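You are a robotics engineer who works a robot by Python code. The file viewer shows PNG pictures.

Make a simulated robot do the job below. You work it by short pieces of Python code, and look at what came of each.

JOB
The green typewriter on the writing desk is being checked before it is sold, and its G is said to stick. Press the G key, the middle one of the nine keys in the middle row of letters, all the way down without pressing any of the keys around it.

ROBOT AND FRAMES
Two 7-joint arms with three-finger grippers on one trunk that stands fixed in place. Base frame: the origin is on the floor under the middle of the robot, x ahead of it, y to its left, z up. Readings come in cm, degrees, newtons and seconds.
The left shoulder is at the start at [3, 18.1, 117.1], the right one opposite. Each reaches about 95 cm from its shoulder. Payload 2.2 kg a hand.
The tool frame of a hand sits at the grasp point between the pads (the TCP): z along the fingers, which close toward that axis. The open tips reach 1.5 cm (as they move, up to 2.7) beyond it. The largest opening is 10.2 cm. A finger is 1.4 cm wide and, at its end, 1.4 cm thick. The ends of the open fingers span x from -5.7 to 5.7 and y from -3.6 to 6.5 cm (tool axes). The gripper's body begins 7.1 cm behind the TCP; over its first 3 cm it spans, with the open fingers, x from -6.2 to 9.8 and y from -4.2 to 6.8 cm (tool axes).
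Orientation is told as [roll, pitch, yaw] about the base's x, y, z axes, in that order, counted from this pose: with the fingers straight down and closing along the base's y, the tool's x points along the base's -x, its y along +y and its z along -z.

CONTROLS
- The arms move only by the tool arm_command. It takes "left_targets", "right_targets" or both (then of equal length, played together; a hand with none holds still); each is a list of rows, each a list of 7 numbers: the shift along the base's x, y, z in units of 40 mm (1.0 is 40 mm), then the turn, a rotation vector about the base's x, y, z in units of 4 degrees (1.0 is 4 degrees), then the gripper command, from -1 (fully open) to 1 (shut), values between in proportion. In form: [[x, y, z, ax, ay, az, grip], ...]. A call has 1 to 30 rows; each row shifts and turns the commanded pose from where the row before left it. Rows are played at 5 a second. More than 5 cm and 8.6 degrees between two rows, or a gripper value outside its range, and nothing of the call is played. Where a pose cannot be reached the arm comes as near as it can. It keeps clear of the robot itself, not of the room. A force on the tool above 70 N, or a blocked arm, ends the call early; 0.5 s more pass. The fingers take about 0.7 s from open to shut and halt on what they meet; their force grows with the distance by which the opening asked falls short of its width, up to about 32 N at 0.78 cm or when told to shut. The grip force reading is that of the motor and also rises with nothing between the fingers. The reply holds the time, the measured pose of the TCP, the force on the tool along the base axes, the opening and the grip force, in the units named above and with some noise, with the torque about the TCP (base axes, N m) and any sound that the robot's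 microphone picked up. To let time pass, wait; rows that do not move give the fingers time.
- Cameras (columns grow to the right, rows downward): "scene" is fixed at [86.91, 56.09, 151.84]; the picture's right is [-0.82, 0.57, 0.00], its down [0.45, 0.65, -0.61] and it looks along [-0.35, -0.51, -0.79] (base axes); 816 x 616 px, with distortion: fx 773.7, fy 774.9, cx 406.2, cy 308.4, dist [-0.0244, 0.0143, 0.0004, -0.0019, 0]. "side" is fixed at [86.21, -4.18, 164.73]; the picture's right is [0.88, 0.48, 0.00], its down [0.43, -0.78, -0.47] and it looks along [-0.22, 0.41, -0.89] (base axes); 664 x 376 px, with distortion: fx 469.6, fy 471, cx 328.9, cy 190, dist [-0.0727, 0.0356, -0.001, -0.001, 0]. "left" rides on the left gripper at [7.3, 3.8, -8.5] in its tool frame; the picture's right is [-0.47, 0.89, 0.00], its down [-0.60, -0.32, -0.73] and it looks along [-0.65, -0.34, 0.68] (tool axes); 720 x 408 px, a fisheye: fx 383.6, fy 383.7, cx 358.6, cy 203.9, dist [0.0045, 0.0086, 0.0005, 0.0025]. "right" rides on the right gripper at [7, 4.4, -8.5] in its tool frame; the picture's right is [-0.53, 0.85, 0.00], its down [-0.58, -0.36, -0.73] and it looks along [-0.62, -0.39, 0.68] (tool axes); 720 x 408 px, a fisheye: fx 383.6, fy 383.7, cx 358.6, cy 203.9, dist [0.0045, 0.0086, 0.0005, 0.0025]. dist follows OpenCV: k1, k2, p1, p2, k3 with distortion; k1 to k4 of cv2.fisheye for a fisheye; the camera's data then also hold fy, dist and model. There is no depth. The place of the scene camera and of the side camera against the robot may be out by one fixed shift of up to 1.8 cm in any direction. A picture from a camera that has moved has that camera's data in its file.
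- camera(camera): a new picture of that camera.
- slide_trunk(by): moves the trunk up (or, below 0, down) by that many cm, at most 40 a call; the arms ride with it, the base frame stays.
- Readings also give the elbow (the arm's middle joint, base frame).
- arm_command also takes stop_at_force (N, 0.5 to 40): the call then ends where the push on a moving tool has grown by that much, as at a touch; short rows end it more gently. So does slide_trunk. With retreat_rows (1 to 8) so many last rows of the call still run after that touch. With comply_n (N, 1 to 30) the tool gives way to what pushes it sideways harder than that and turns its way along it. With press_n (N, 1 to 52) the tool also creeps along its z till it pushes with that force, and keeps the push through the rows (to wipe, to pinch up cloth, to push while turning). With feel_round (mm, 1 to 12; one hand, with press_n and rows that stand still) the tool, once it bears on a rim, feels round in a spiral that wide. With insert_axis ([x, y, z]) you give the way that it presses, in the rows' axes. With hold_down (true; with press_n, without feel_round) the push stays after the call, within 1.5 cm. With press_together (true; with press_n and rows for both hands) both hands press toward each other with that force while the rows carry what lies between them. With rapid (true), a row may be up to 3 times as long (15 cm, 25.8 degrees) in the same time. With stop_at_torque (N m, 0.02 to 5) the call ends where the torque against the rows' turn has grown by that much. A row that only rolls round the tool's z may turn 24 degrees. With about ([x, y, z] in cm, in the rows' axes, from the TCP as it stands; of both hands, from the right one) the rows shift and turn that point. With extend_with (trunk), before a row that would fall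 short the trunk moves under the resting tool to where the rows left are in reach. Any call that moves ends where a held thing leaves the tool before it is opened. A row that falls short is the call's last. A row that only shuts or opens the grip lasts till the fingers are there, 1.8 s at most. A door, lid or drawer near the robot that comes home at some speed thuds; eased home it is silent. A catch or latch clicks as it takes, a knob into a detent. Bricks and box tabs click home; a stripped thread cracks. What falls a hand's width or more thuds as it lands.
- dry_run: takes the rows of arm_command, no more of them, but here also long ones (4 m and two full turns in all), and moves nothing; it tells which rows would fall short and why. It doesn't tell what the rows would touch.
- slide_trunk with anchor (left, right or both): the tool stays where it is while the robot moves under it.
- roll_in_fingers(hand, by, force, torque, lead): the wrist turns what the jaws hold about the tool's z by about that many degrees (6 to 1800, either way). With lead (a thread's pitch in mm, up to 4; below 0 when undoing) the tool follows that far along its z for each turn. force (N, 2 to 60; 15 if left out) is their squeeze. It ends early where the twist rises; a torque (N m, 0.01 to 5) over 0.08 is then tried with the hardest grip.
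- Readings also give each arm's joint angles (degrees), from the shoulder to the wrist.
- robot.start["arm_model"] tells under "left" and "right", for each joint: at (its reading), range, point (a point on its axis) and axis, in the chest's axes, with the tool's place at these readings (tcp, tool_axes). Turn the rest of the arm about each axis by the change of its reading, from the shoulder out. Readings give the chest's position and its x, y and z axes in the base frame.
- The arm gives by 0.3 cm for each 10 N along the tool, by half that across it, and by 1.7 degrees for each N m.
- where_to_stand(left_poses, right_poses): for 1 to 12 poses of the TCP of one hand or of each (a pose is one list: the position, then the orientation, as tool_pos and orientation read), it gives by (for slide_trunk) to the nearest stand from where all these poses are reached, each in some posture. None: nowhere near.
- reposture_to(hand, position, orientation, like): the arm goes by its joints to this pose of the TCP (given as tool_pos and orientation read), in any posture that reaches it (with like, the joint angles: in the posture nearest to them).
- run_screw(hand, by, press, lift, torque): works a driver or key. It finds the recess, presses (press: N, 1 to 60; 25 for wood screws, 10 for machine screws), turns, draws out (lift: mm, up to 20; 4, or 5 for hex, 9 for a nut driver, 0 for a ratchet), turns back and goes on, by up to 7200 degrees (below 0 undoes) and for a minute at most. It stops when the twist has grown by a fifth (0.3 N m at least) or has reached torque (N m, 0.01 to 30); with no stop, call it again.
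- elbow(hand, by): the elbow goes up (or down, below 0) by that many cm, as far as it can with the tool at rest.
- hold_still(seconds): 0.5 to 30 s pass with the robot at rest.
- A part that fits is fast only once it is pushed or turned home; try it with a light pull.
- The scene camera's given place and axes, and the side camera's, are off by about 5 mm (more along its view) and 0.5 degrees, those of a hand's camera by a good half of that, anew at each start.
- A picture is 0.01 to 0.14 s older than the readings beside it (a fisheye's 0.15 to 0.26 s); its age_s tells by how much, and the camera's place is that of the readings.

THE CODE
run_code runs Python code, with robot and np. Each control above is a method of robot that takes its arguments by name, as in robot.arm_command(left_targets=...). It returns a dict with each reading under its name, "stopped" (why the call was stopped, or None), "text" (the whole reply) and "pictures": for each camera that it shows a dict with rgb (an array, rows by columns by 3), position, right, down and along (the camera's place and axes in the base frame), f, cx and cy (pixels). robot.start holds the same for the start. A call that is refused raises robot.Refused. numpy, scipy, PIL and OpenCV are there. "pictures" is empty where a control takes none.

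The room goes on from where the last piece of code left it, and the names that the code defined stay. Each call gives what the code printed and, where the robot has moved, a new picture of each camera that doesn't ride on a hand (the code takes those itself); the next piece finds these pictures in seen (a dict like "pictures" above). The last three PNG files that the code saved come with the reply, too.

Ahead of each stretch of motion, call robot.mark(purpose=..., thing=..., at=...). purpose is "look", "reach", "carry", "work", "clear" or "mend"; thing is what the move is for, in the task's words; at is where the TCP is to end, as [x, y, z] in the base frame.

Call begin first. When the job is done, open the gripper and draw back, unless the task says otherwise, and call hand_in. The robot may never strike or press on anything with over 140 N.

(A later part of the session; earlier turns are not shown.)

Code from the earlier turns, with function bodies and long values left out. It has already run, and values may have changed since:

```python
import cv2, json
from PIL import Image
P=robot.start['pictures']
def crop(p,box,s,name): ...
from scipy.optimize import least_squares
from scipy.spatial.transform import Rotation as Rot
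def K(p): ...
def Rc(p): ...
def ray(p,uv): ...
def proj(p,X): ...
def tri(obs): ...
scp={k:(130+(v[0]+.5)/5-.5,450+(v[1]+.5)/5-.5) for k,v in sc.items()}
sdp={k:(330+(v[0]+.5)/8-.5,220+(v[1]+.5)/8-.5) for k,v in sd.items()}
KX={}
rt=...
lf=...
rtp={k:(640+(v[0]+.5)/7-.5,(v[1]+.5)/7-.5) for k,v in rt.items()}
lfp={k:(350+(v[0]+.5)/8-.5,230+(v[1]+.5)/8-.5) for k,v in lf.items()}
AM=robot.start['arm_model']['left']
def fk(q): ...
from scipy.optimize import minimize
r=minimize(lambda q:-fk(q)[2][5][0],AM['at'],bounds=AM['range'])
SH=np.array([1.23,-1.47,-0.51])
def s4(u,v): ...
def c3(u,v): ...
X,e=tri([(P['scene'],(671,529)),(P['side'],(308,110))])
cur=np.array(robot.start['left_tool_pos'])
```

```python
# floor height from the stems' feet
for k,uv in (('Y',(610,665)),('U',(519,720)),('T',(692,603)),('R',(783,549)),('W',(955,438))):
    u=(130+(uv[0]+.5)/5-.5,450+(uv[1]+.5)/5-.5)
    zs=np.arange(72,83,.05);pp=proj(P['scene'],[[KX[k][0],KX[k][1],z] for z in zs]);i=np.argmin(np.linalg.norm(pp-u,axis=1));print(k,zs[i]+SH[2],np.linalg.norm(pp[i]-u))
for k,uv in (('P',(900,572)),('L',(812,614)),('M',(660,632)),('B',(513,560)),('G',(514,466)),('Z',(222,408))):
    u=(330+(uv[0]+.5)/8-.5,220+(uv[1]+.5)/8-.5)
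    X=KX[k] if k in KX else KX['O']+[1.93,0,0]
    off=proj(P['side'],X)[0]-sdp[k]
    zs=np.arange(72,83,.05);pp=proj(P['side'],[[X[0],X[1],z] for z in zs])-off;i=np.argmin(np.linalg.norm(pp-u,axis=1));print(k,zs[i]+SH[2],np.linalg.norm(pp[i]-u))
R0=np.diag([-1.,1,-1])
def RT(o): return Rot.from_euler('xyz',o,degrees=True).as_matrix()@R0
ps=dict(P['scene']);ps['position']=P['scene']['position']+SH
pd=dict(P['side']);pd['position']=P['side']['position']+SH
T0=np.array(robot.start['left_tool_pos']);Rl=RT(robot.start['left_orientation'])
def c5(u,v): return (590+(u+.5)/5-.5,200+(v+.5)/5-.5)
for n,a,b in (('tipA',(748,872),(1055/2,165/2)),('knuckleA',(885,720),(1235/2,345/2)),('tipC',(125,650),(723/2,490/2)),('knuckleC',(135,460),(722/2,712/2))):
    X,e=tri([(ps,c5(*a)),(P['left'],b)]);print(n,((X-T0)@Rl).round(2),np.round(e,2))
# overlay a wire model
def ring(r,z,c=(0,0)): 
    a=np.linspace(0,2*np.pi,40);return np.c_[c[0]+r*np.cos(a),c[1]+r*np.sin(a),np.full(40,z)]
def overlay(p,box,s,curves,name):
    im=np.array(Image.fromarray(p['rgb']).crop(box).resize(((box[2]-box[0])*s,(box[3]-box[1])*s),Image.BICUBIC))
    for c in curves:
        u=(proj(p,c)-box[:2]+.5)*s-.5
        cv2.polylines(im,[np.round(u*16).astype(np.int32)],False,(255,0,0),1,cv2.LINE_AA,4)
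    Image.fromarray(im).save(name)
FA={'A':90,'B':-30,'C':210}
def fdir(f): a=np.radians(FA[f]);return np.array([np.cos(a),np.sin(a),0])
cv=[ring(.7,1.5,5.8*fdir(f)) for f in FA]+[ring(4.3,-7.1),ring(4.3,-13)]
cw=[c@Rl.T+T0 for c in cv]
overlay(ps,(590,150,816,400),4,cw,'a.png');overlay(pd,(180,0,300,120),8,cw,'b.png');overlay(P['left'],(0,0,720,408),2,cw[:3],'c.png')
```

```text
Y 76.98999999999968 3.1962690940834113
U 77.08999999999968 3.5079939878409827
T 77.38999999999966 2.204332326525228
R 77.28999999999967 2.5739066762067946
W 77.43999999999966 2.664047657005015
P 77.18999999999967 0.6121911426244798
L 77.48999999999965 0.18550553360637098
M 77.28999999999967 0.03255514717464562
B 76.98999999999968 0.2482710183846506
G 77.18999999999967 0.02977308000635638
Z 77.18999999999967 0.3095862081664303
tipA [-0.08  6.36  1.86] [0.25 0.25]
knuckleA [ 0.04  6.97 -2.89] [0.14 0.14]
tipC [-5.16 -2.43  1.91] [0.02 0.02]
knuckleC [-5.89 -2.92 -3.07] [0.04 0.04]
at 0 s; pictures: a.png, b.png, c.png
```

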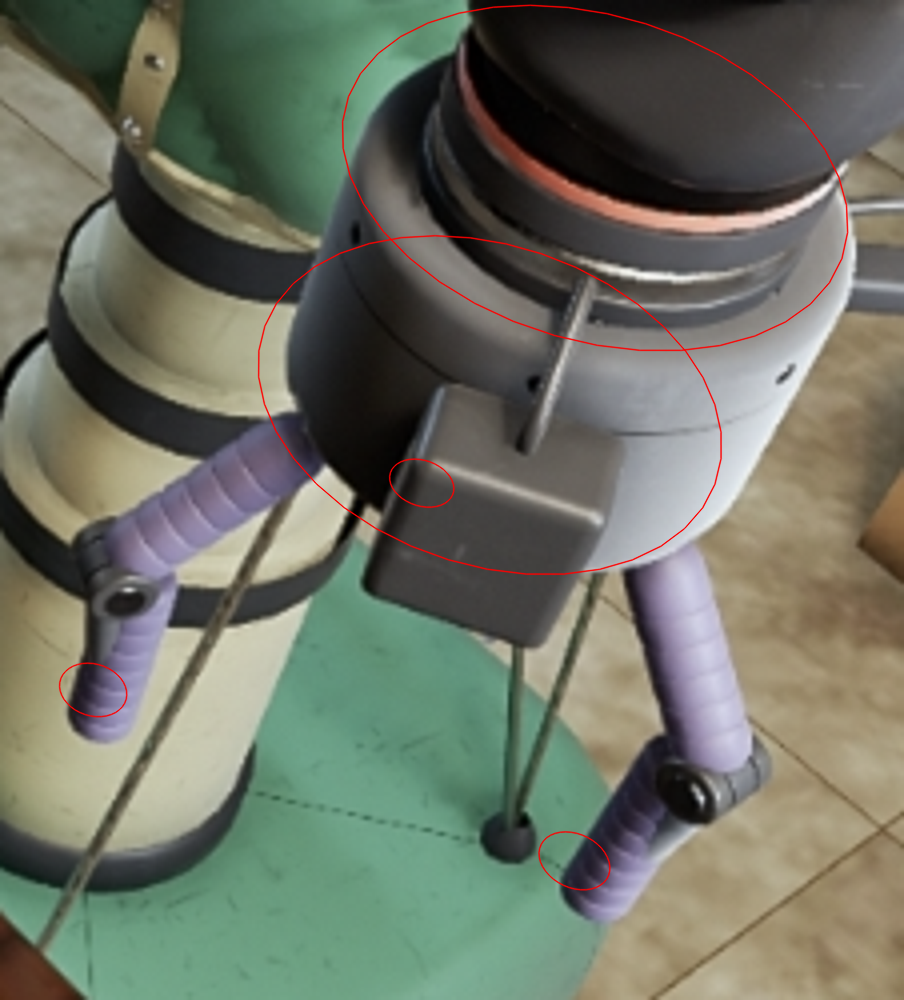

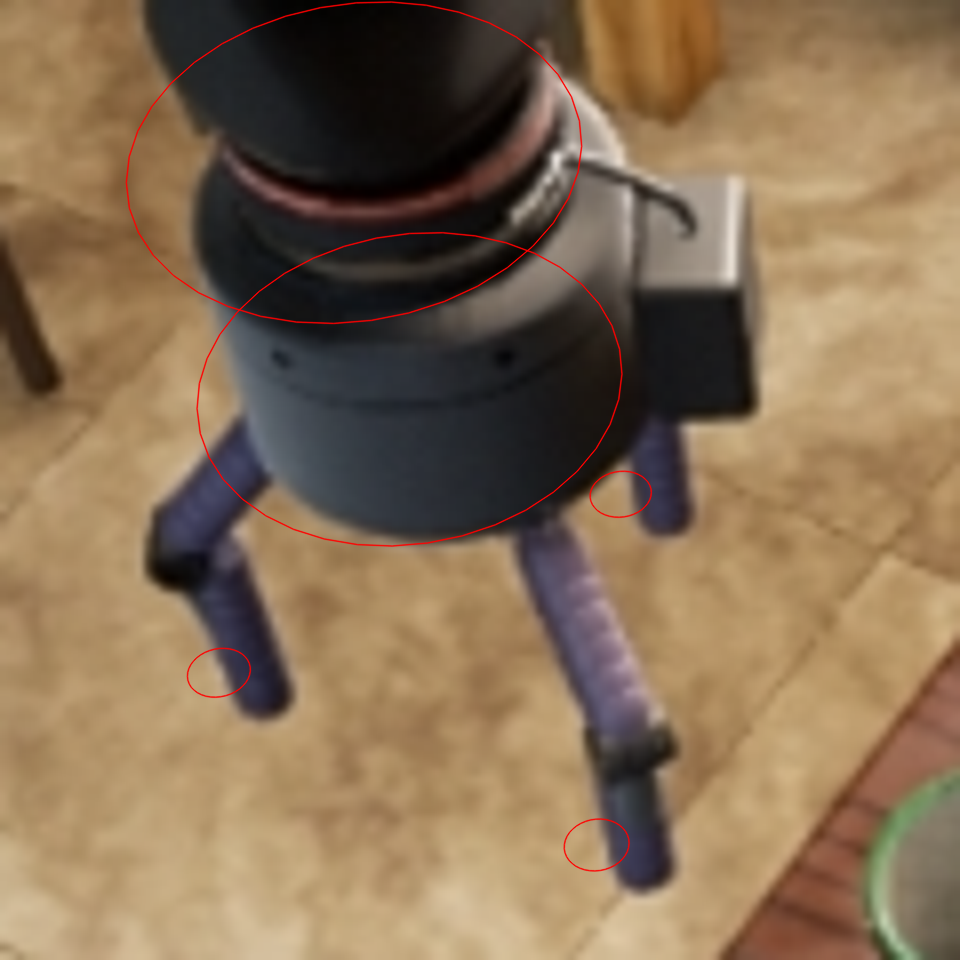

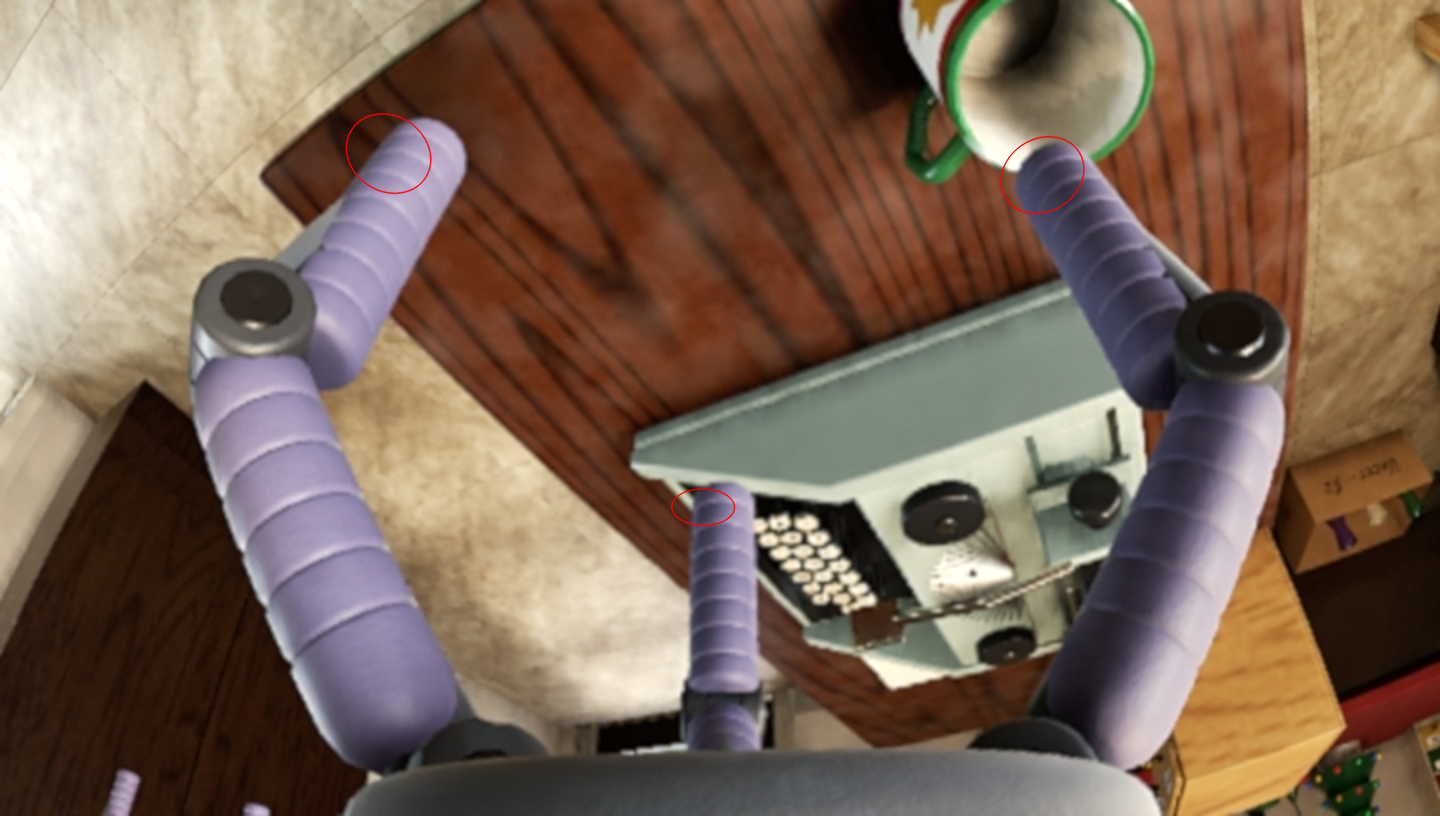

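```python
def avg(cam,n=6):
    L=[robot.camera(camera=cam)['pictures'][cam] for i in range(n)]
    p=dict(L[-1]);p['rgb']=np.mean([x['rgb'].astype(float) for x in L],0).round().astype(np.uint8);return p
A0={c:avg(c) for c in ('left','right','scene','side')}
print([np.abs(A0[c]['rgb'].astype(float)-P[c]['rgb']).mean() for c in A0])
def tile(items,name,cols=3):
    ims=[np.array(Image.fromarray(p['rgb']).crop((u-w,v-w,u+w,v+w)).resize((400,400),Image.BICUBIC)) for p,u,v,w in items]
    while len(ims)%cols: ims.append(ims[0]*0)
    Image.fromarray(np.vstack([np.hstack(ims[i:i+cols]) for i in range(0,len(ims),cols)])).save(name)
tile([(A0['left'],205,90,40),(A0['left'],362,270,40),(A0['left'],535,100,40),(A0['right'],190,118,40),(A0['right'],365,285,40),(A0['right'],525,105,40)],'a.png')
tile([(A0['scene'],192,80,20),(A0['scene'],279,105,20),(A0['scene'],281,45,20),(A0['scene'],617,322,20),(A0['scene'],744,367,20),(A0['side'],211,80,20),(A0['side'],259,100,20),(A0['side'],263,60,20),(A0['side'],178,318,20)],'b.png')
```

```text
[np.float64(4.105718954248366), np.float64(5.792025236020334), np.float64(0.6204196640777523), np.float64(0.6354086559001966)]
at 0 s; pictures: a.png, b.png
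```

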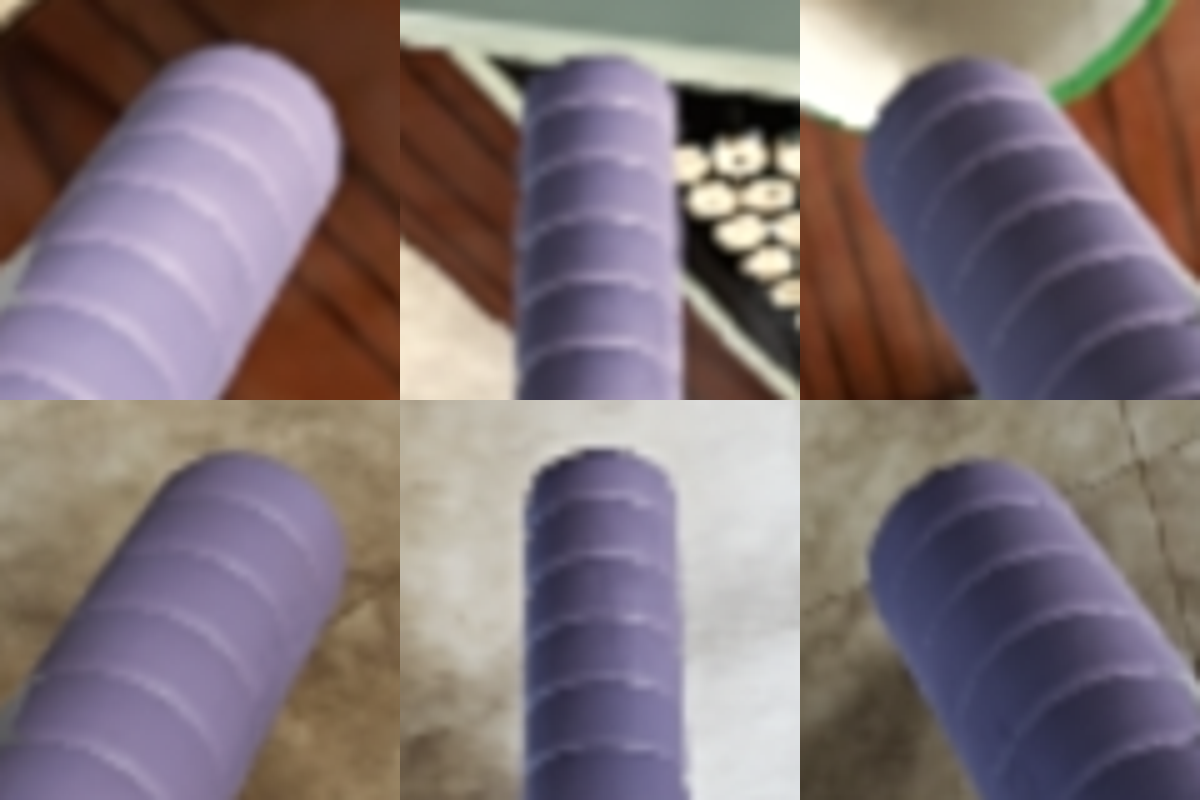

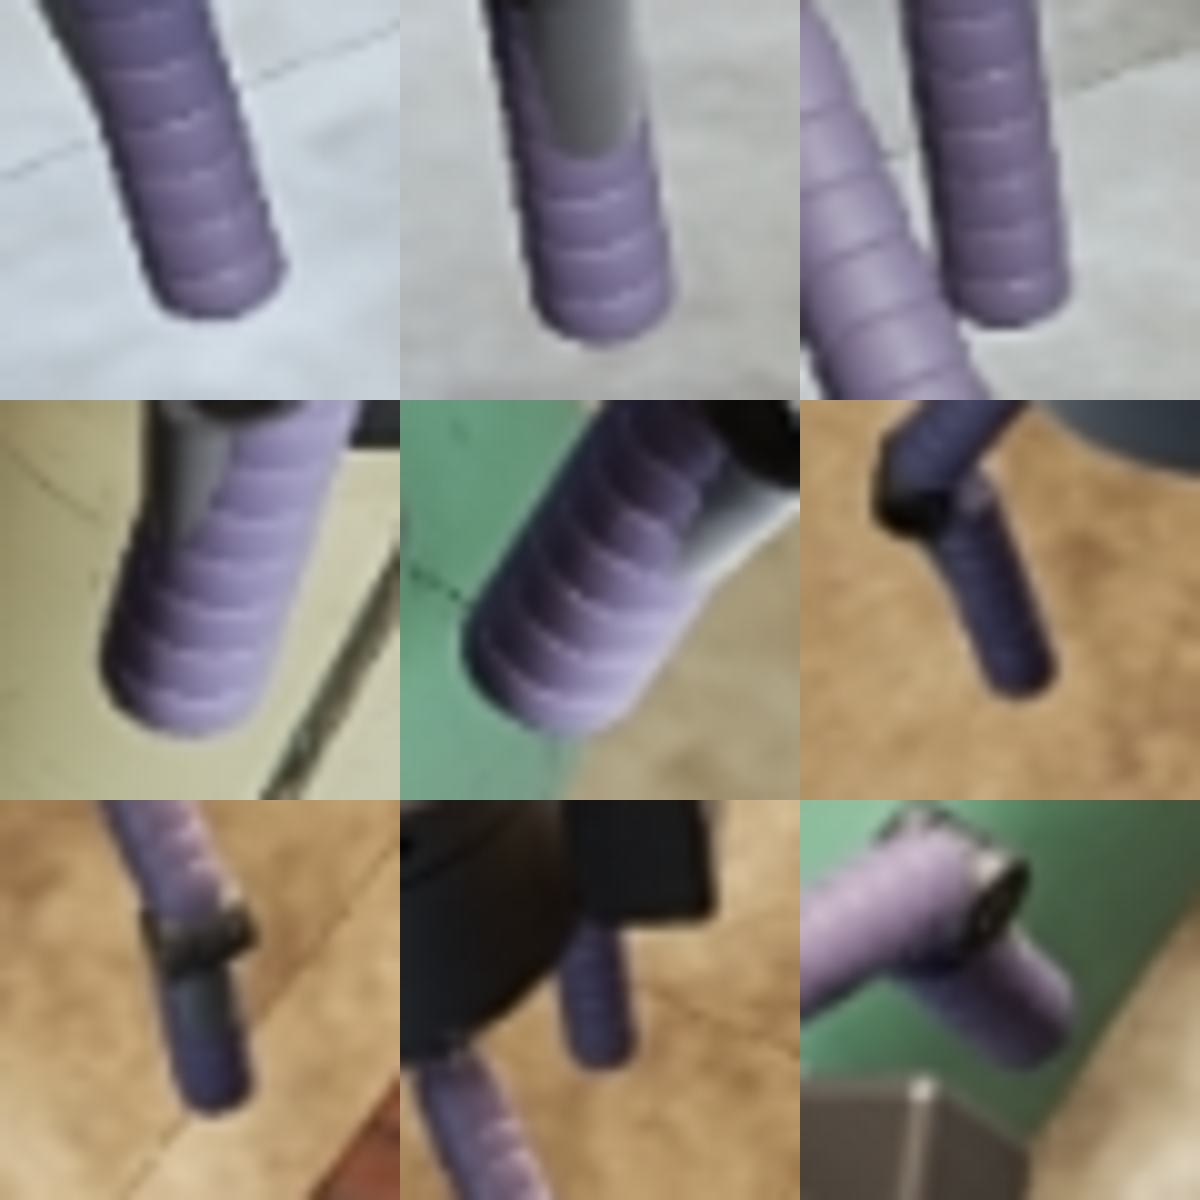

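```python
from scipy import ndimage as ndi
ROWS=['ZXCVBNM','ASDFGHJKL','QWERTYUIOP']
def keys(kb):
    x,y,z,yaw,pit,dy,dz=kb;o={}
    Rz=Rot.from_euler('z',yaw,degrees=True).as_matrix()
    for r,(row,off) in enumerate(zip(ROWS,(.5,0,-.25))):
        for i,k in enumerate(row): o[k]=np.array([x,y,z])+Rz@np.array([(i-4+off)*pit,(r-1)*dy,(r-1)*dz])
    return o
# silhouette points picked in the tiles (tile index, centre, half width)
def tp(u,v,w,i,pts): return np.array([[u-w+(a-400*(i%3)+.5)*2*w/400-.5,v-w+(b-400*(i//3)+.5)*2*w/400-.5] for a,b in pts])
SIL=[('left','left','B',tp(205,90,40,0,[(60,200),(110,130),(165,68),(230,44),(290,66),(328,105),(342,160),(322,220),(270,310)])),
('left','left','C',tp(362,270,40,1,[(516,300),(519,200),(522,110),(550,68),(600,56),(650,68),(677,110),(680,200),(683,300)])),
('left','left','A',tp(535,100,40,2,[(950,340),(900,245),(866,165),(882,110),(925,72),(975,57),(1030,78),(1100,160),(1160,240)])),
('right','right','B',tp(190,118,40,3,[(50,655),(110,560),(165,485),(235,450),(295,470),(335,515),(346,570),(320,635),(260,745)])),
('right','right','C',tp(365,285,40,4,[(524,720),(525,620),(526,510),(550,463),(602,449),(655,462),(677,510),(681,620),(685,720)])),
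('right','right','A',tp(525,105,40,5,[(950,750),(905,655),(868,570),(885,512),(930,475),(985,459),(1040,485),(1100,560),(1160,640)])),
('scene','right','C',tp(192,80,20,0,[(108,170),(130,240),(155,300),(205,320),(258,305),(288,262),(265,185),(240,100)])),
('scene','right','A',tp(279,105,20,1,[(512,180),(522,250),(540,320),(600,346),(655,328),(676,280),(664,190)])),
('scene','right','B',tp(281,45,20,2,[(908,60),(925,170),(1005,328),(1055,312),(1071,275),(1057,170),(1043,60)])),
('scene','left','C',tp(617,322,20,3,[(120,575),(100,660),(125,715),(190,740),(250,718),(280,640),(310,540)])),
('scene','left','A',tp(744,367,20,4,[(570,450),(515,540),(463,640),(485,700),(560,739),(625,708),(680,625)])),
('side','left','B',tp(211,80,20,5,[(957,605),(980,668),(1020,699),(1057,665),(1035,595)])),
('side','left','C',tp(259,100,20,6,[(166,1020),(176,1085),(213,1114),(251,1088),(242,1020)])),
('side','left','A',tp(263,60,20,7,[(559,980),(566,1045),(602,1072),(637,1045),(632,980)]))]
def sil_res(o,D,c,ax,r,rc):
    # least signed distance of rays to a round-edged cylinder whose end's centre is c, axis ax (towards the tip)
    t0=(c-o)@D.T
    def sdf(t):
        X=o+D*t[:,None]-c;h=X@ax;rad=np.linalg.norm(X-np.outer(h,ax),axis=1)
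        a=rad-(r-rc);b=h+rc
        return np.hypot(np.maximum(a,0),np.maximum(b,0))+np.minimum(np.maximum(a,b),0)-rc
    lo=t0-6;hi=t0+3
    for i in range(40):
        m1=lo+(hi-lo)*.382;m2=lo+(hi-lo)*.618;f=sdf(m1)<sdf(m2);hi=np.where(f,m2,hi);lo=np.where(f,lo,m1)
    return sdf(lo)/lo
def orth(R): u,s,v=np.linalg.svd(R);return u@v
def corr(p,d,sh=0):
    q=dict(p);R=orth(Rc(p));q['position']=p['position']+R@d[:3]+sh;R=R@Rot.from_rotvec(np.radians(d[3:])).as_matrix()
    q['right'],q['down'],q['along']=R.T;return q
HT={h:(np.array(robot.start[h+'_tool_pos']),RT(robot.start[h+'_orientation'])) for h in ('left','right')}
CN=['left','right','scene','side'];OBS={'left':lfp,'right':rtp,'scene':scp,'side':sdp}
def unpack(x): return {c:x[6*i:6*i+6] for i,c in enumerate(CN)},x[24:27],x[27:34],x[34:38]
def res0(x):
    d,sh,kb,(rho,zt,r,rc)=unpack(x);C={c:corr(P[c],d[c],sh if c in('scene','side') else 0) for c in CN};kk=keys(kb);o=[]
    for c in CN:
        o+=list(d[c][:3]/(.3 if c in('left','right') else .5))+list(d[c][3:]/(.3 if c in('left','right') else .5))
        ks=list(OBS[c]);o+=list(((proj(C[c],[kk[k]-[0,0,.1] for k in ks])-np.array([OBS[c][k] for k in ks]))/.4).ravel())
    o+=list(sh/1.0)+[(rho-5.8)/.05,(zt-1.5)/.05,(r-.7)/.03,(rc-.15)/.1]
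    for c,h,f,pts in SIL:
        T,R=HT[h];o+=list(sil_res(C[c]['position'],ray(C[c],pts),T+R@(rho*fdir(f)+[0,0,zt]),R[:,2],r,rc)*C[c]['f']/.7)
    return np.array(o)
x0=np.r_[np.zeros(24),SH,85.2,23.8,81.5,0,1.93,2.03,1,5.8,1.5,.7,.15]
s0=least_squares(res0,x0,diff_step=None,x_scale=1.0);print(s0.cost,len(s0.fun))
d,sh,kb,fg=unpack(s0.x);print({k:v.round(2) for k,v in d.items()},sh.round(2),kb.round(3),fg.round(3))
print(np.sqrt(np.diag(np.linalg.inv(s0.jac.T@s0.jac)))[27:].round(3))
for c in ('left','right'):
    print(cv2.phaseCorrelate(cv2.cvtColor(P[c]['rgb'],cv2.COLOR_RGB2GRAY).astype(float),cv2.cvtColor(A0[c]['rgb'],cv2.COLOR_RGB2GRAY).astype(float)))
C={c:corr(P[c],d[c],sh if c in('scene','side') else 0) for c in CN}
for n,a,b in (('lever tip',(850,246),(333,378)),('space L back',(692,250),(278,642)),('space L front',(680,227),(268,657)),('space R back',(333,465),(530,773)),
  ('wallL front out',(866,64),(84,622)),('wallL front in',(834,82),(108,632)),('deck L front',(1045,322),(258,343)),('wall knee out',(1082,270),(222,330)),('front rail L',(845,118),(118,630))):
    X,e=tri([(C['scene'],c3(*a)),(C['side'],s4(*b))]);print(n,(X).round(1),np.round(e,2))
def a4(u,v): return (590+u/4,150+v/4)
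def b8(u,v): return (180+u/8,v/8)
for n,a,b in (('box top 1',(430,462),(735,285)),('box top 2',(603,520),(740,180)),('box bottom 1',(365,590),(755,412))):
    X,e=tri([(C['scene'],a4(*a)),(C['side'],b8(*b))]);print(n,((X-T0)@Rl).round(1),np.round(e,2))
for n,uv in (('paddle a',(851,617)),('paddle b',(863,651)),('paddle c',(905,642)),('paddle d',(893,600))):
    D=ray(C['left'],np.array(uv)/2)[0];o=C['left']['position'];print(n,(o+D*(77.1-o[0])/D[0]).round(1))
```

```text
38.26823089392607 298
{'left': array([-0.33,  0.13, -0.5 , -0.02, -0.48,  0.01]), 'right': array([-0.04, -0.29, -0.46,  0.13, -0.02, -0.04]), 'scene': array([-0.19, -0.13,  0.7 ,  0.06, -0.45,  0.17]), 'side': array([ 0.13, -0.18, -0.09,  0.08, -0.05,  0.18])} [-0.14 -1.61 -0.98] [ 8.3950e+01  2.3483e+01  8.2444e+01 -1.9000e-02  1.8950e+00  2.0090e+00
  1.0000e+00] [5.799 1.511 0.689 0.118]
[0.058 0.05  0.102 0.098 0.004 0.009 0.014 0.015 0.049 0.004 0.073]
((0.005900417045552331, 0.008181747426789343), 0.969067810291796)
((0.001346930065608376, -0.000551344501246831), 0.9921302799962489)
lever tip [76.3 27.3 91.6] [0.11 0.11]
space L back [78.6 19.3 80.2] [0.03 0.03]
space L front [78.5 18.4 80.4] [0.02 0.02]
space R back [91.2 19.3 80.2] [0.05 0.05]
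wallL front out [70.1 16.1 79.3] [0.05 0.05]
wallL front in [71.4 16.2 79.5] [0.01 0.01]
deck L front [71.8 29.9 85.7] [0.06 0.06]
wall knee out [70.1 29.4 86.3] [0.07 0.07]
front rail L [71.5 16.9 78. ] [0.02 0.02]
box top 1 [ -5.9   1.9 -11.4] [0.1 0.1]
box top 2 [ -4.5   4.3 -11.4] [0.09 0.09]
box bottom 1 [-6.   1.8 -8.2] [0.06 0.06]
paddle a [77.1 27.4 89.8]
paddle b [77.1 27.9 92.1]
paddle c [77.1 30.3 92.2]
paddle d [77.1 29.9 89.4]
at 0 s; pictures: none, as the robot has not moved
```

```python
G=kb[:3].copy();kk=keys(kb)
# key radius from the scene picture
g=cv2.cvtColor(A0['scene']['rgb'],cv2.COLOR_RGB2GRAY).astype(float)
def samp(g,uv): return ndi.map_coordinates(g,[uv[:,1],uv[:,0]],order=1,mode='nearest')
for k in 'FGH':
    t=np.linspace(-1,1,201);v=samp(g,proj(C['scene'],kk[k]+np.outer(t,[.85,-.53,0])));i=np.where(v>130)[0];print(k,t[i[0]],t[i[-1]])
TIP=5.8*fdir('C')+[0,0,1.5]
def pose(phi,th,ly): return (Rot.from_euler('y',-th,degrees=True)*Rot.from_euler('x',-ly,degrees=True)*Rot.from_euler('z',phi+30,degrees=True)).as_matrix()@R0
def fpts(f):
    o=[ring(.7,z,5.8*fdir(f)) for z in np.arange(1.5,-3.2,-.1)]+[ring(1.1,z,6.7*fdir(f)) for z in (-2.3,-3,-3.7)]+[ring(.6,-1.2,6.4*fdir(f))]
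    return np.vstack(o)
FP={f:fpts(f) for f in FA}
BODY=np.vstack([ring(4.5,z) for z in np.arange(-7.1,-16,-1)]+[[[a,b,z] for a,b in ((-6,1.8),(-5.25,3.05),(-4.5,4.3)) for z in (-8.2,-9.8,-11.4)]])
def dbox(X,lo,hi): return np.linalg.norm(np.maximum(0,np.maximum(np.array(lo)-X,X-np.array(hi))),axis=1).min()
def dkey(X,c): return np.hypot(np.maximum(0,np.linalg.norm(X[:,:2]-c[:2],axis=1)-.7),np.maximum(0,X[:,2]-c[2])).min()
def report(phi,th,ly,ox,oy,dd):
    R=pose(phi,th,ly);T=G+[ox,oy,0]-R@TIP;T[2]+=G[2]-dd-(FP['C']@R.T+T)[:,2].min()
    W={f:np.vstack([FP[f]@R.T+T+[0,0,h] for h in (0,.5,1,1.5,2,3)]) for f in FA};O=np.vstack([W['A'],W['B']])
    low=W['C'][np.argmin(W['C'][:,2])]-G
    print((phi,th,ly),'wrist',(T-22.85*R[:,2]).round(1),'contact',low[:2].round(2),{k:round(float(dkey(W['C'],kk[k])),2) for k in 'FHTYVB'},'| keys',round(min(dkey(O,c) for c in kk.values()),2),'space',round(dbox(O,(78.5,18.2,70),(91.2,19.4,80.4)),2),'floor',round(dbox(O,(70,16.1,70),(100,30,78.1)),2),
      'wall',round(np.hypot(np.maximum(0,O[:,0]-71.6),np.maximum(0,(O[:,2]-79.4-(O[:,1]-16.1)*.52)*.89)).min(),2),'lever',round(min(dbox(BODY@R.T+T+[0,0,h],(76,27.3,89.3),(76.7,36,92.3)) for h in (0,2,4)),2))
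    return T,R
for a in ((52,14.5,0),(52,14.5,3),(52,14.5,5),(56,15.5,3),(60,16.5,3),(60,16.5,5),(70,19,3),(80,21,3),(85,22,0)): report(*a,.25,-.1,1.7)
print([ (k,dkey(FP['C'],np.array([9,9,9]))) for k in 'a'][:0])
T,R=report(54,15,4,.25,-.1,-15)
rv=Rot.from_matrix(R@Rl.T).as_rotvec(degrees=True)
print(T,Rot.from_matrix(R@R0.T).as_euler('xyz',degrees=True))
print(robot.dry_run(left_targets=[list((T-T0)/4/16)+list(rv/4/16)+[-1]]*16)['text'])
print(robot.dry_run(left_targets=[list((T-T0)/4/16)+list(rv/4/16)+[-1]]*16+[[.05,0,0,0,0,0,-1]]*12)['text'])
```

```text
F -0.63 0.6600000000000001
G -0.6799999999999999 0.6400000000000001
H -0.63 0.6500000000000001
(52, 14.5, 0) wrist [ 74.6  18.8 103.6] contact [-0.43 -0.09] {'F': 0.32, 'H': 0.27, 'T': 0.41, 'Y': 0.96, 'V': 0.77, 'B': 0.63} | keys 1.44 space 2.65 floor 0.31 wall 0.79 lever 2.3
(52, 14.5, 3) wrist [ 74.6  20.1 103.8] contact [-0.42  0.03] {'F': 0.32, 'H': 0.27, 'T': 0.27, 'Y': 0.85, 'V': 0.81, 'B': 0.64} | keys 1.47 space 2.7 floor 0.5 wall 0.78 lever 1.62
(52, 14.5, 5) wrist [ 74.6  21.  103.9] contact [-0.38  0.13] {'F': 0.32, 'H': 0.27, 'T': 0.18, 'Y': 0.77, 'V': 0.83, 'B': 0.64} | keys 1.49 space 2.73 floor 0.63 wall 0.78 lever 1.18
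(56, 15.5, 3) wrist [ 74.5  19.9 103.7] contact [-0.42 -0.02] {'F': 0.29, 'H': 0.28, 'T': 0.23, 'Y': 0.89, 'V': 0.8, 'B': 0.64} | keys 1.72 space 2.39 floor 0.45 wall 1.11 lever 1.94
(60, 16.5, 3) wrist [ 74.4  19.6 103.7] contact [-0.41  0.04] {'F': 0.27, 'H': 0.28, 'T': 0.19, 'Y': 0.93, 'V': 0.8, 'B': 0.64} | keys 2.07 space 2.05 floor 0.43 wall 1.5 lever 2.27
(60, 16.5, 5) wrist [ 74.4  20.5 103.8] contact [-0.37  0.15] {'F': 0.27, 'H': 0.28, 'T': 0.1, 'Y': 0.86, 'V': 0.82, 'B': 0.64} | keys 2.08 space 2.1 floor 0.59 wall 1.5 lever 1.82
(70, 19, 3) wrist [ 74.3  19.2 103.6] contact [-0.4   0.03] {'F': 0.19, 'H': 0.29, 'T': 0.13, 'Y': 1.02, 'V': 0.79, 'B': 0.64} | keys 3.17 space 1.43 floor 0.46 wall 2.64 lever 3.14
(80, 21, 3) wrist [ 74.4  19.  103.6] contact [-0.39  0.02] {'F': 0.13, 'H': 0.29, 'T': 0.1, 'Y': 1.02, 'V': 0.78, 'B': 0.64} | keys 4.24 space 1.85 floor 0.73 wall 4.04 lever 4.02
(85, 22, 0) wrist [ 74.6  17.6 103.4] contact [-0.4  -0.15] {'F': 0.11, 'H': 0.3, 'T': 0.26, 'Y': 1.03, 'V': 0.74, 'B': 0.64} | keys 4.93 space 2.35 floor 0.7 wall 4.8 lever 5.02
[]
(54, 15, 4) wrist [ 74.5  20.4 120.5] contact [-0.39  0.11] {'F': 15.02, 'H': 15.08, 'T': 14.05, 'Y': 14.12, 'V': 16.06, 'B': 16.09} | keys 12.94 space 15.43 floor 17.24 wall 12.9 lever 12.88
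[80.43467975 18.80637986 98.51030927] [-15.34649188   2.28994899  83.16461491]
every row is in reach
left hand would fall short: row 23, 25, 27 (row 23: the arm is stretched; short by 0.3 cm and 0.0 degrees; no clear posture reaches the last pose from here; it does with the tool turned by [-4.0, -30.0, 1.0] degrees about the base axes; with extend_with the robot looks for a place from which the rows are in reach)
at 0 s; pictures: scene, side
```

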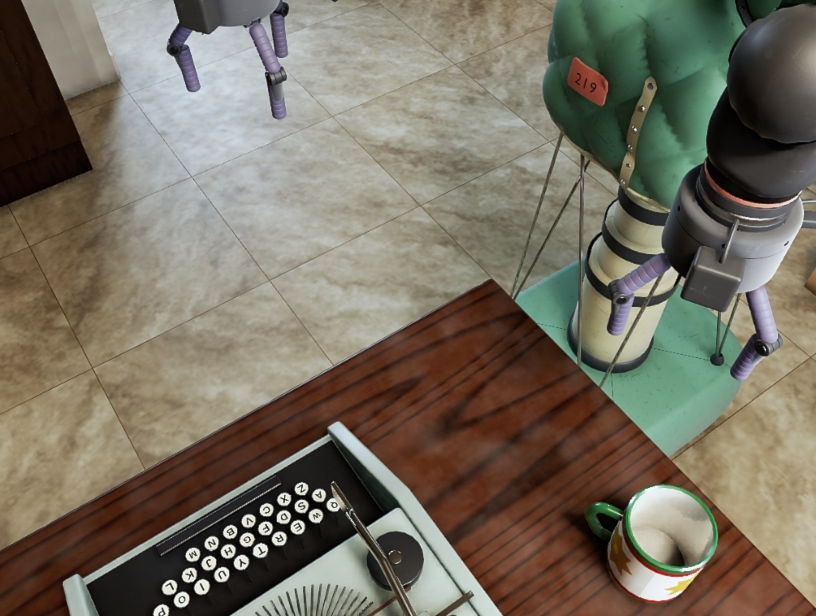

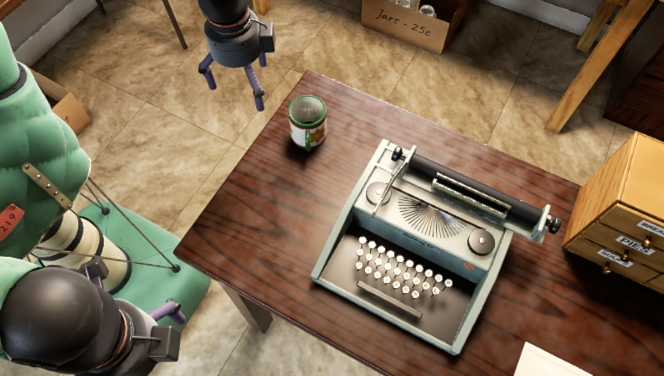

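```python
report(53,14.5,3.5,.23,-.25,1.7)
T1,R1=report(53,14.5,3.5,.23,-.25,-14)
def rows(dp,rv,n,grip=-1):
    t=np.linspace(0,1,n+1);w=np.diff(3*t**2-2*t**3)
    return [list(np.array(dp)*a/4)+list(np.array(rv)*a/4)+[grip] for a in w]
rw=rows(T1-T0,Rot.from_matrix(R1@Rl.T).as_rotvec(degrees=True),16)
dr=robot.dry_run(left_targets=rw)['text'];print(dr)
if 'every row' in dr:
    robot.mark(purpose='reach',thing='G key',at=[float(a) for a in T1])
    r1=robot.arm_command(left_targets=rw);print(r1['text']);print(T1,Rot.from_matrix(R1@R0.T).as_euler('xyz',degrees=True))
    A1={c:avg(c,4) for c in CN}
    overlay(corr(A1['left'],d['left']),(0,0,720,408),2,[ring(.67,c[2],c) for c in kk.values()],'a.png')
```

```text
(53, 14.5, 3.5) wrist [ 74.6  20.1 103.9] contact [-0.44 -0.14] {'F': 0.31, 'H': 0.31, 'T': 0.37, 'Y': 0.94, 'V': 0.67, 'B': 0.51} | keys 1.66 space 2.66 floor 0.56 wall 0.91 lever 1.74
(53, 14.5, 3.5) wrist [ 74.6  20.1 119.6] contact [-0.44 -0.14] {'F': 14.02, 'H': 14.09, 'T': 13.06, 'Y': 13.14, 'V': 15.05, 'B': 15.08} | keys 12.04 space 14.5 floor 16.26 wall 12.03 lever 12.03
every row is in reach
time_s: 4.5
left_tool_pos: [80.33, 18.73, 97.54]
left_orientation: [-14.5, 1.5, 82.1]
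left_wrist_force: [0.2, 0.1, 0.4]
left_wrist_torque: [-0.01, 0.0, 0.01]
left_grip_width: 9.97
left_gripper_force: 0.0
left_joint angles: [0.6, 73.1, -3.9, 35.4, -18.0, 61.4, 85.9]
left_elbow: [39.86, 21.29, 124.93]
right_tool_pos: [62.72, -9.2, 104.58]
right_orientation: [-0.1, 0.2, 0.0]
right_wrist_force: [0.3, 0.6, -0.1]
right_wrist_torque: [-0.05, -0.04, -0.02]
right_grip_width: 9.96
right_gripper_force: 0.0
right_joint angles: [-11.5, 50.2, -7.9, 82.0, -22.5, 61.7, 23.3]
right_elbow: [32.2, -20.6, 140.72]
left joints allow a turn about the tool's z of: [250.0, -80.0]
trunk travel left (down, up): [-25.6, 28.4]
chest position: [0.51, 0.05, 117.0]
chest axes: [[1.0, 0.0, -0.0043], [0.0, 1.0, -0.0003], [0.0043, 0.0003, 1.0]]
[80.35465106 18.70074014 97.47315361] [-14.82206396   1.61307785  82.3447758 ]
at 4 s; pictures: scene, side, a.png
```

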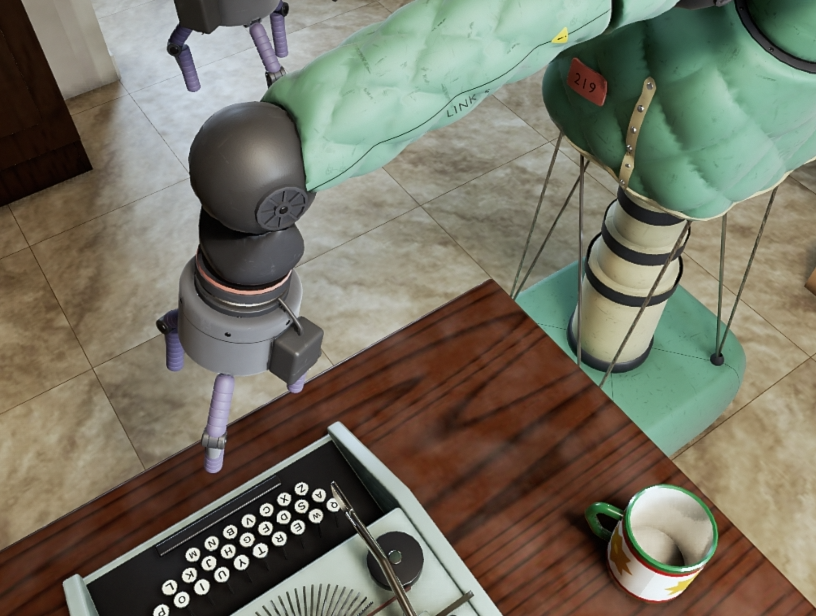

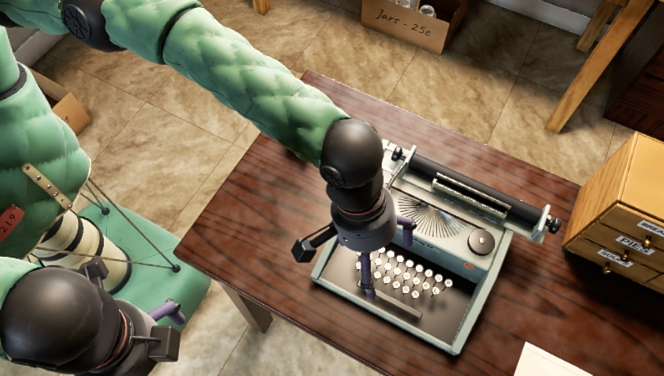

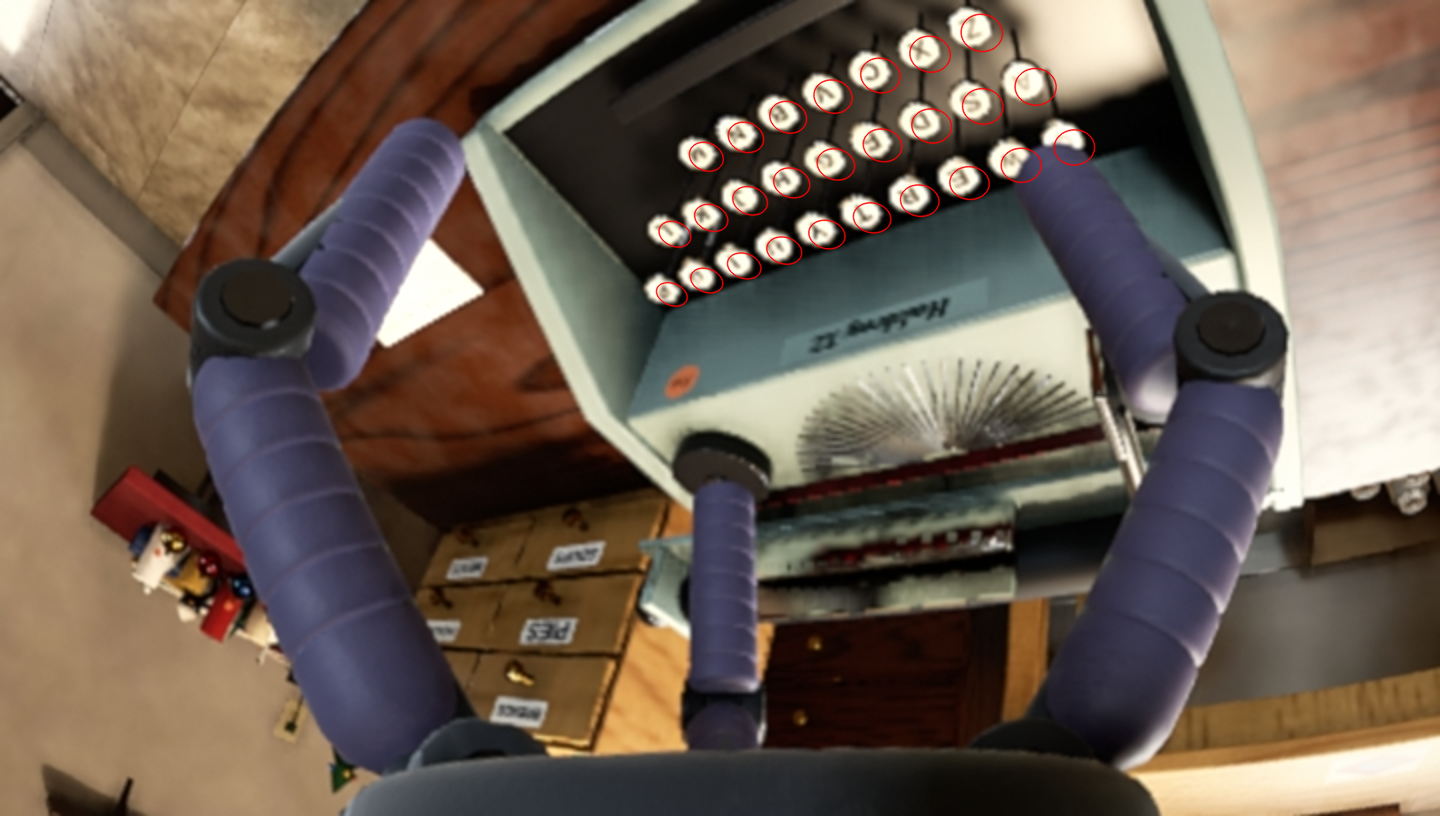

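```python
def blobs(p,pred,thr=150,maxd=6):
    g=p['rgb'].min(2);m=ndi.binary_fill_holes(ndi.binary_closing(g>thr,np.ones((1,1))))
    lab,n=ndi.label(m);cs=np.array(ndi.center_of_mass(m,lab,range(1,n+1)))[:,::-1];ar=ndi.sum(m,lab,range(1,n+1));o={}
    for k,u in pred.items():
        dd=np.linalg.norm(cs-u,axis=1)+1e3*(ar<60);i=np.argmin(dd)
        if dd[i]<maxd:o[k]=(cs[i],ar[i])
    return o
pl=corr(A1['left'],d['left'])
b1=blobs(A1['left'],{k:proj(pl,c)[0]-[2,2] for k,c in kk.items() if k not in 'QW'},maxd=4)
print({k:(v[0].round(1).tolist(),int(v[1])) for k,v in b1.items()})
for i in range(3): print(robot.camera(camera='left')['pictures']['left']['position'])
crop(A1['left'],(300,0,560,170),5,'a.png')
tile([(A1['scene'],213,458,20),(A1['scene'],175,358,20),(A1['scene'],296,380,20),(A1['side'],408,235,20),(A1['side'],370,290,20)],'b.png')
```

```text
{'Z': ([484.5, 13.4], 302), 'X': ([459.0, 24.2], 274), 'C': ([434.2, 35.0], 262), 'V': ([410.8, 45.7], 239), 'B': ([388.6, 56.3], 229), 'N': ([367.4, 66.1], 218), 'M': ([347.9, 76.2], 191), 'G': ([411.6, 79.5], 232), 'H': ([389.7, 88.9], 216), 'J': ([369.2, 98.0], 186), 'K': ([349.7, 107.0], 182), 'L': ([332.3, 115.1], 161), 'E': ([478.7, 88.0], 253), 'R': ([453.9, 97.0], 240), 'T': ([429.9, 105.8], 223), 'Y': ([407.5, 114.2], 203), 'U': ([386.3, 122.5], 189), 'I': ([366.3, 130.2], 170), 'O': ([347.9, 137.5], 159), 'P': ([330.6, 144.7], 150)}
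[ 73.64  12.32 104.96]
[ 73.64  12.32 104.96]
[ 73.64  12.32 104.96]
at 4 s; pictures: a.png, b.png
```

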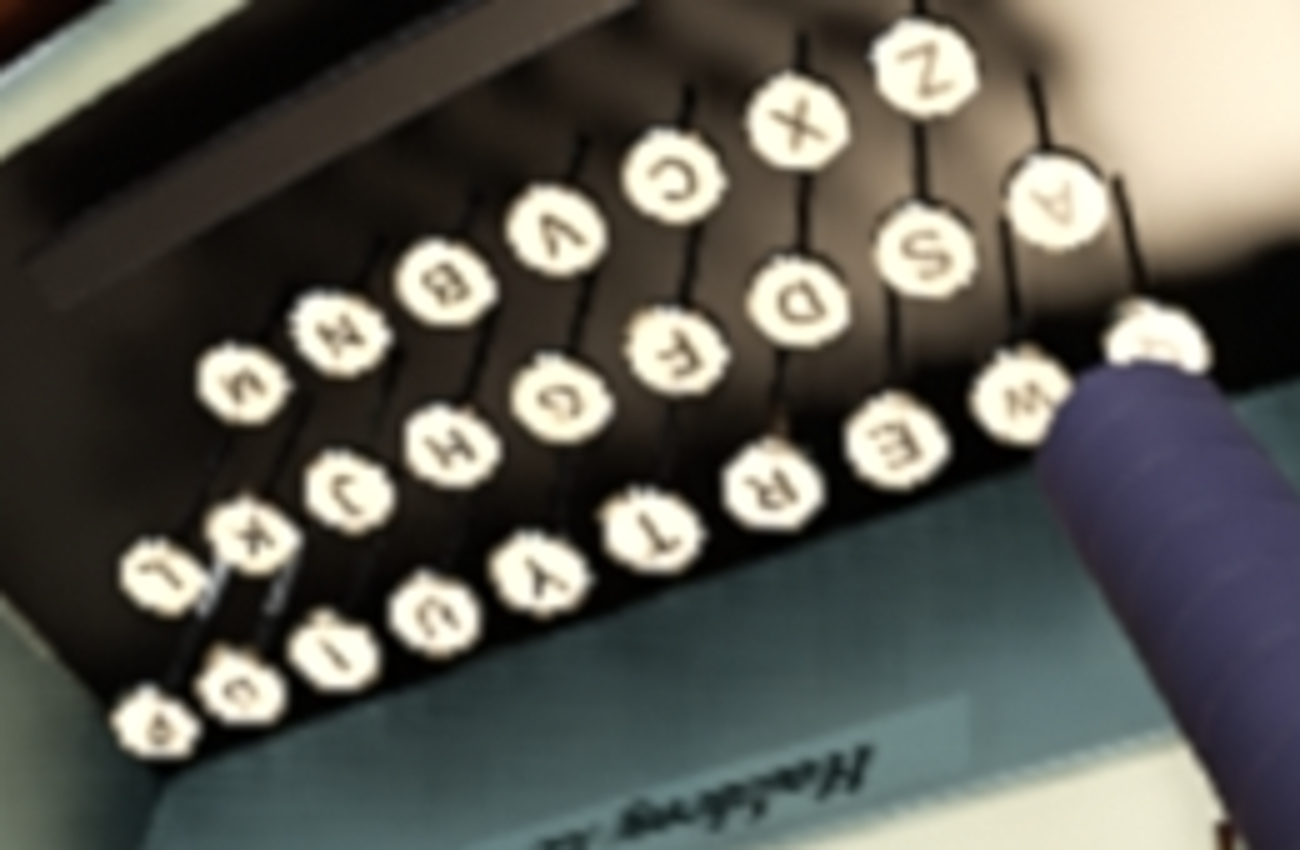

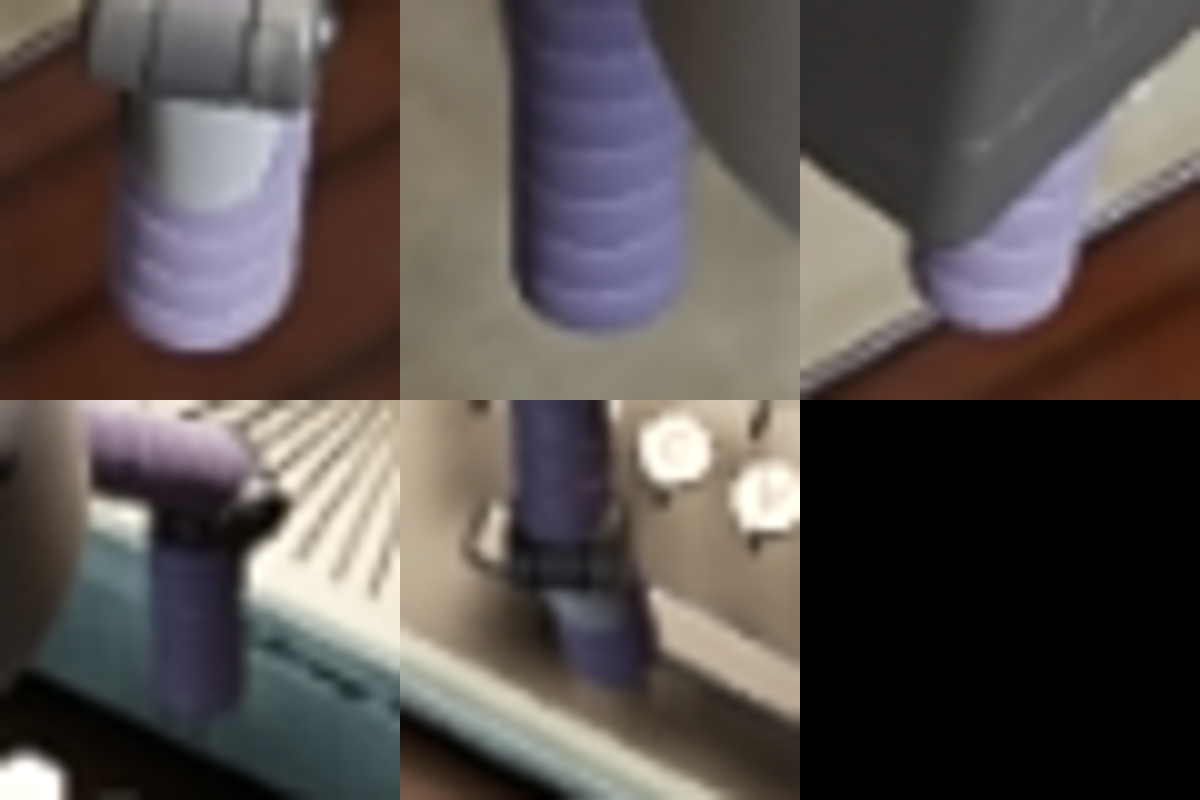

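```python
def ext(p,T,R): return R.T@(p['position']-T),R.T@orth(Rc(p))
E={h:ext(P[h],*HT[h]) for h in HT}
def rd(r): return np.array(r['left_tool_pos']),RT(r['left_orientation'])
e1=ext(A1['left'],*rd(r1));print(E['left'][0],e1[0],Rot.from_matrix(e1[1].T@E['left'][1]).as_rotvec(degrees=True))
VIEWS={'left':dict(h='left',pose=HT['left'],keys=lfp),'right':dict(h='right',pose=HT['right'],keys=rtp),'l1':dict(h='left',pose=rd(r1),keys={k:v[0] for k,v in b1.items() if k not in 'KL'})}
SIL+=[('scene','l1','C',tp(213,458,20,0,[(114,190),(109,270),(130,325),(198,353),(262,331),(295,275),(305,190)])),
('scene','l1','B',tp(175,358,20,1,[(508,130),(510,210),(516,285),(545,318),(600,333),(655,318),(686,275),(691,190)])),
('scene','l1','A',tp(296,380,20,2,[(912,265),(940,316),(1000,333),(1050,314),(1078,265)])),
('side','l1','C',tp(408,235,20,3,[(148,590),(153,680),(198,722),(243,680),(246,600)]))]
def hcam(h,T,R,dd):
    q=dict(P[h]);q['position']=T+R@E[h][0];q['right'],q['down'],q['along']=(R@E[h][1]).T;return corr(q,dd)
def model(x):
    d,sh,kb,fg=unpack(x);C={c:corr(P[c],d[c],sh) for c in('scene','side')};H={}
    for i,(n,v) in enumerate(VIEWS.items()):
        e=x[38+6*i:44+6*i];H[n]=(v['pose'][0]+e[:3],Rot.from_rotvec(np.radians(e[3:])).as_matrix()@v['pose'][1]);C[n]=hcam(v['h'],*H[n],d[v['h']])
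    return C,H
def res1(x):
    d,sh,kb,(rho,zt,r,rc)=unpack(x);C,H=model(x);kk=keys(kb);o=[]
    for c in CN: o+=list(d[c]/(.3 if c in('left','right') else .5))
    for c,ob in [('scene',scp),('side',sdp)]+[(n,v['keys']) for n,v in VIEWS.items()]:
        ks=list(ob);o+=list(((proj(C[c],[kk[k]-[0,0,.03] for k in ks])-np.array([ob[k] for k in ks]))/.4).ravel())
    o+=list(sh/1.0)+[(rho-5.8)/.05,(zt-1.5)/.05,(r-.7)/.03,(rc-.15)/.1]+list((x[38:].reshape(-1,6)/[.08,.08,.08,.15,.15,.15]).ravel())
    for c,h,f,pts in SIL:
        T,R=H[h];o+=list(sil_res(C[c]['position'],ray(C[c],pts),T+R@(rho*fdir(f)+[0,0,zt]),R[:,2],r,rc)*C[c]['f']/.7)
    return np.array(o)
def fit(xp):
    s=least_squares(res1,np.r_[xp,np.zeros(38+6*len(VIEWS)-len(xp))]);print('cost',s.cost,len(s.fun))
    d,sh,kb,fg=unpack(s.x);print({k:v.round(2) for k,v in d.items()},sh.round(2),kb.round(3),fg.round(3));print(s.x[38:].reshape(-1,6).round(2))
    C,H=model(s.x)
    for n in list(VIEWS)[2:]: print(n,'tip-G',(H[n][0]+H[n][1]@(fg[0]*fdir('C')+[0,0,fg[1]])-kb[:3]).round(3))
    return s.x,C,H
xs,C,H=fit(s0.x);d,sh,kb,fg=unpack(xs);kk=keys(kb);G=kb[:3].copy()
for k,uv in (('A',(1033,72)),('Q',(1117,173)),('X',(803,33)),('C',(690,82)),('V',(585,135))):
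    u=(300+(uv[0]+.5)/5-.5,(uv[1]+.5)/5-.5)
    zs=np.arange(72,83,.02);pp=proj(C['l1'],[[kk[k][0],kk[k][1],z] for z in zs]);i=np.argmin(np.linalg.norm(pp-u,axis=1));print(k,round(zs[i]-G[2],2),np.linalg.norm(pp[i]-u).round(1))
print('floor corner',tri([(C['l1'],(508/2,131/2)),(C['scene'],c3(108,553))]))
print('lever tip',tri([(C['l1'],(1090/2,330/2)),(C['scene'],c3(846,278))]))
```

```text
[ 7.16805907  3.86767126 -8.4942656 ] [ 7.46041184  3.75293859 -8.43553834] [-0.00949711  0.18172905  0.15164097]
cost 43.50438971177821 377
{'left': array([-0.36,  0.16, -0.53,  0.03, -0.35,  0.  ]), 'right': array([-0.04, -0.25, -0.5 ,  0.24, -0.  , -0.09]), 'scene': array([-0.24, -0.2 ,  0.62, -0.06, -0.21,  0.08]), 'side': array([ 0.16, -0.21, -0.12,  0.17, -0.14,  0.12])} [ 0.11 -1.73 -0.83] [ 8.4043e+01  2.3540e+01  8.2339e+01 -2.6000e-02  1.9020e+00  2.0040e+00
  1.0040e+00] [5.813 1.51  0.691 0.138]
[[-0.03  0.03  0.01  0.05 -0.05 -0.06]
 [ 0.08  0.01 -0.02 -0.03 -0.07 -0.05]
 [-0.05 -0.03  0.01 -0.06 -0.09 -0.01]]
l1 tip-G [ 0.093 -0.311 14.351]
A -4.46 0.3
Q -4.4 0.2
X -4.38 0.2
C -4.4 0.1
V -4.32 0.5
floor corner (array([98.18344442, 17.17898331, 78.14813907]), [np.float64(0.15948337221537343), np.float64(0.15948337221535597)])
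lever tip (array([76.51443724, 27.41288842, 90.0689938 ]), [np.float64(0.12722577571683377), np.float64(0.12722577571685076)])
at 4 s; pictures: none, as the robot has not moved
```

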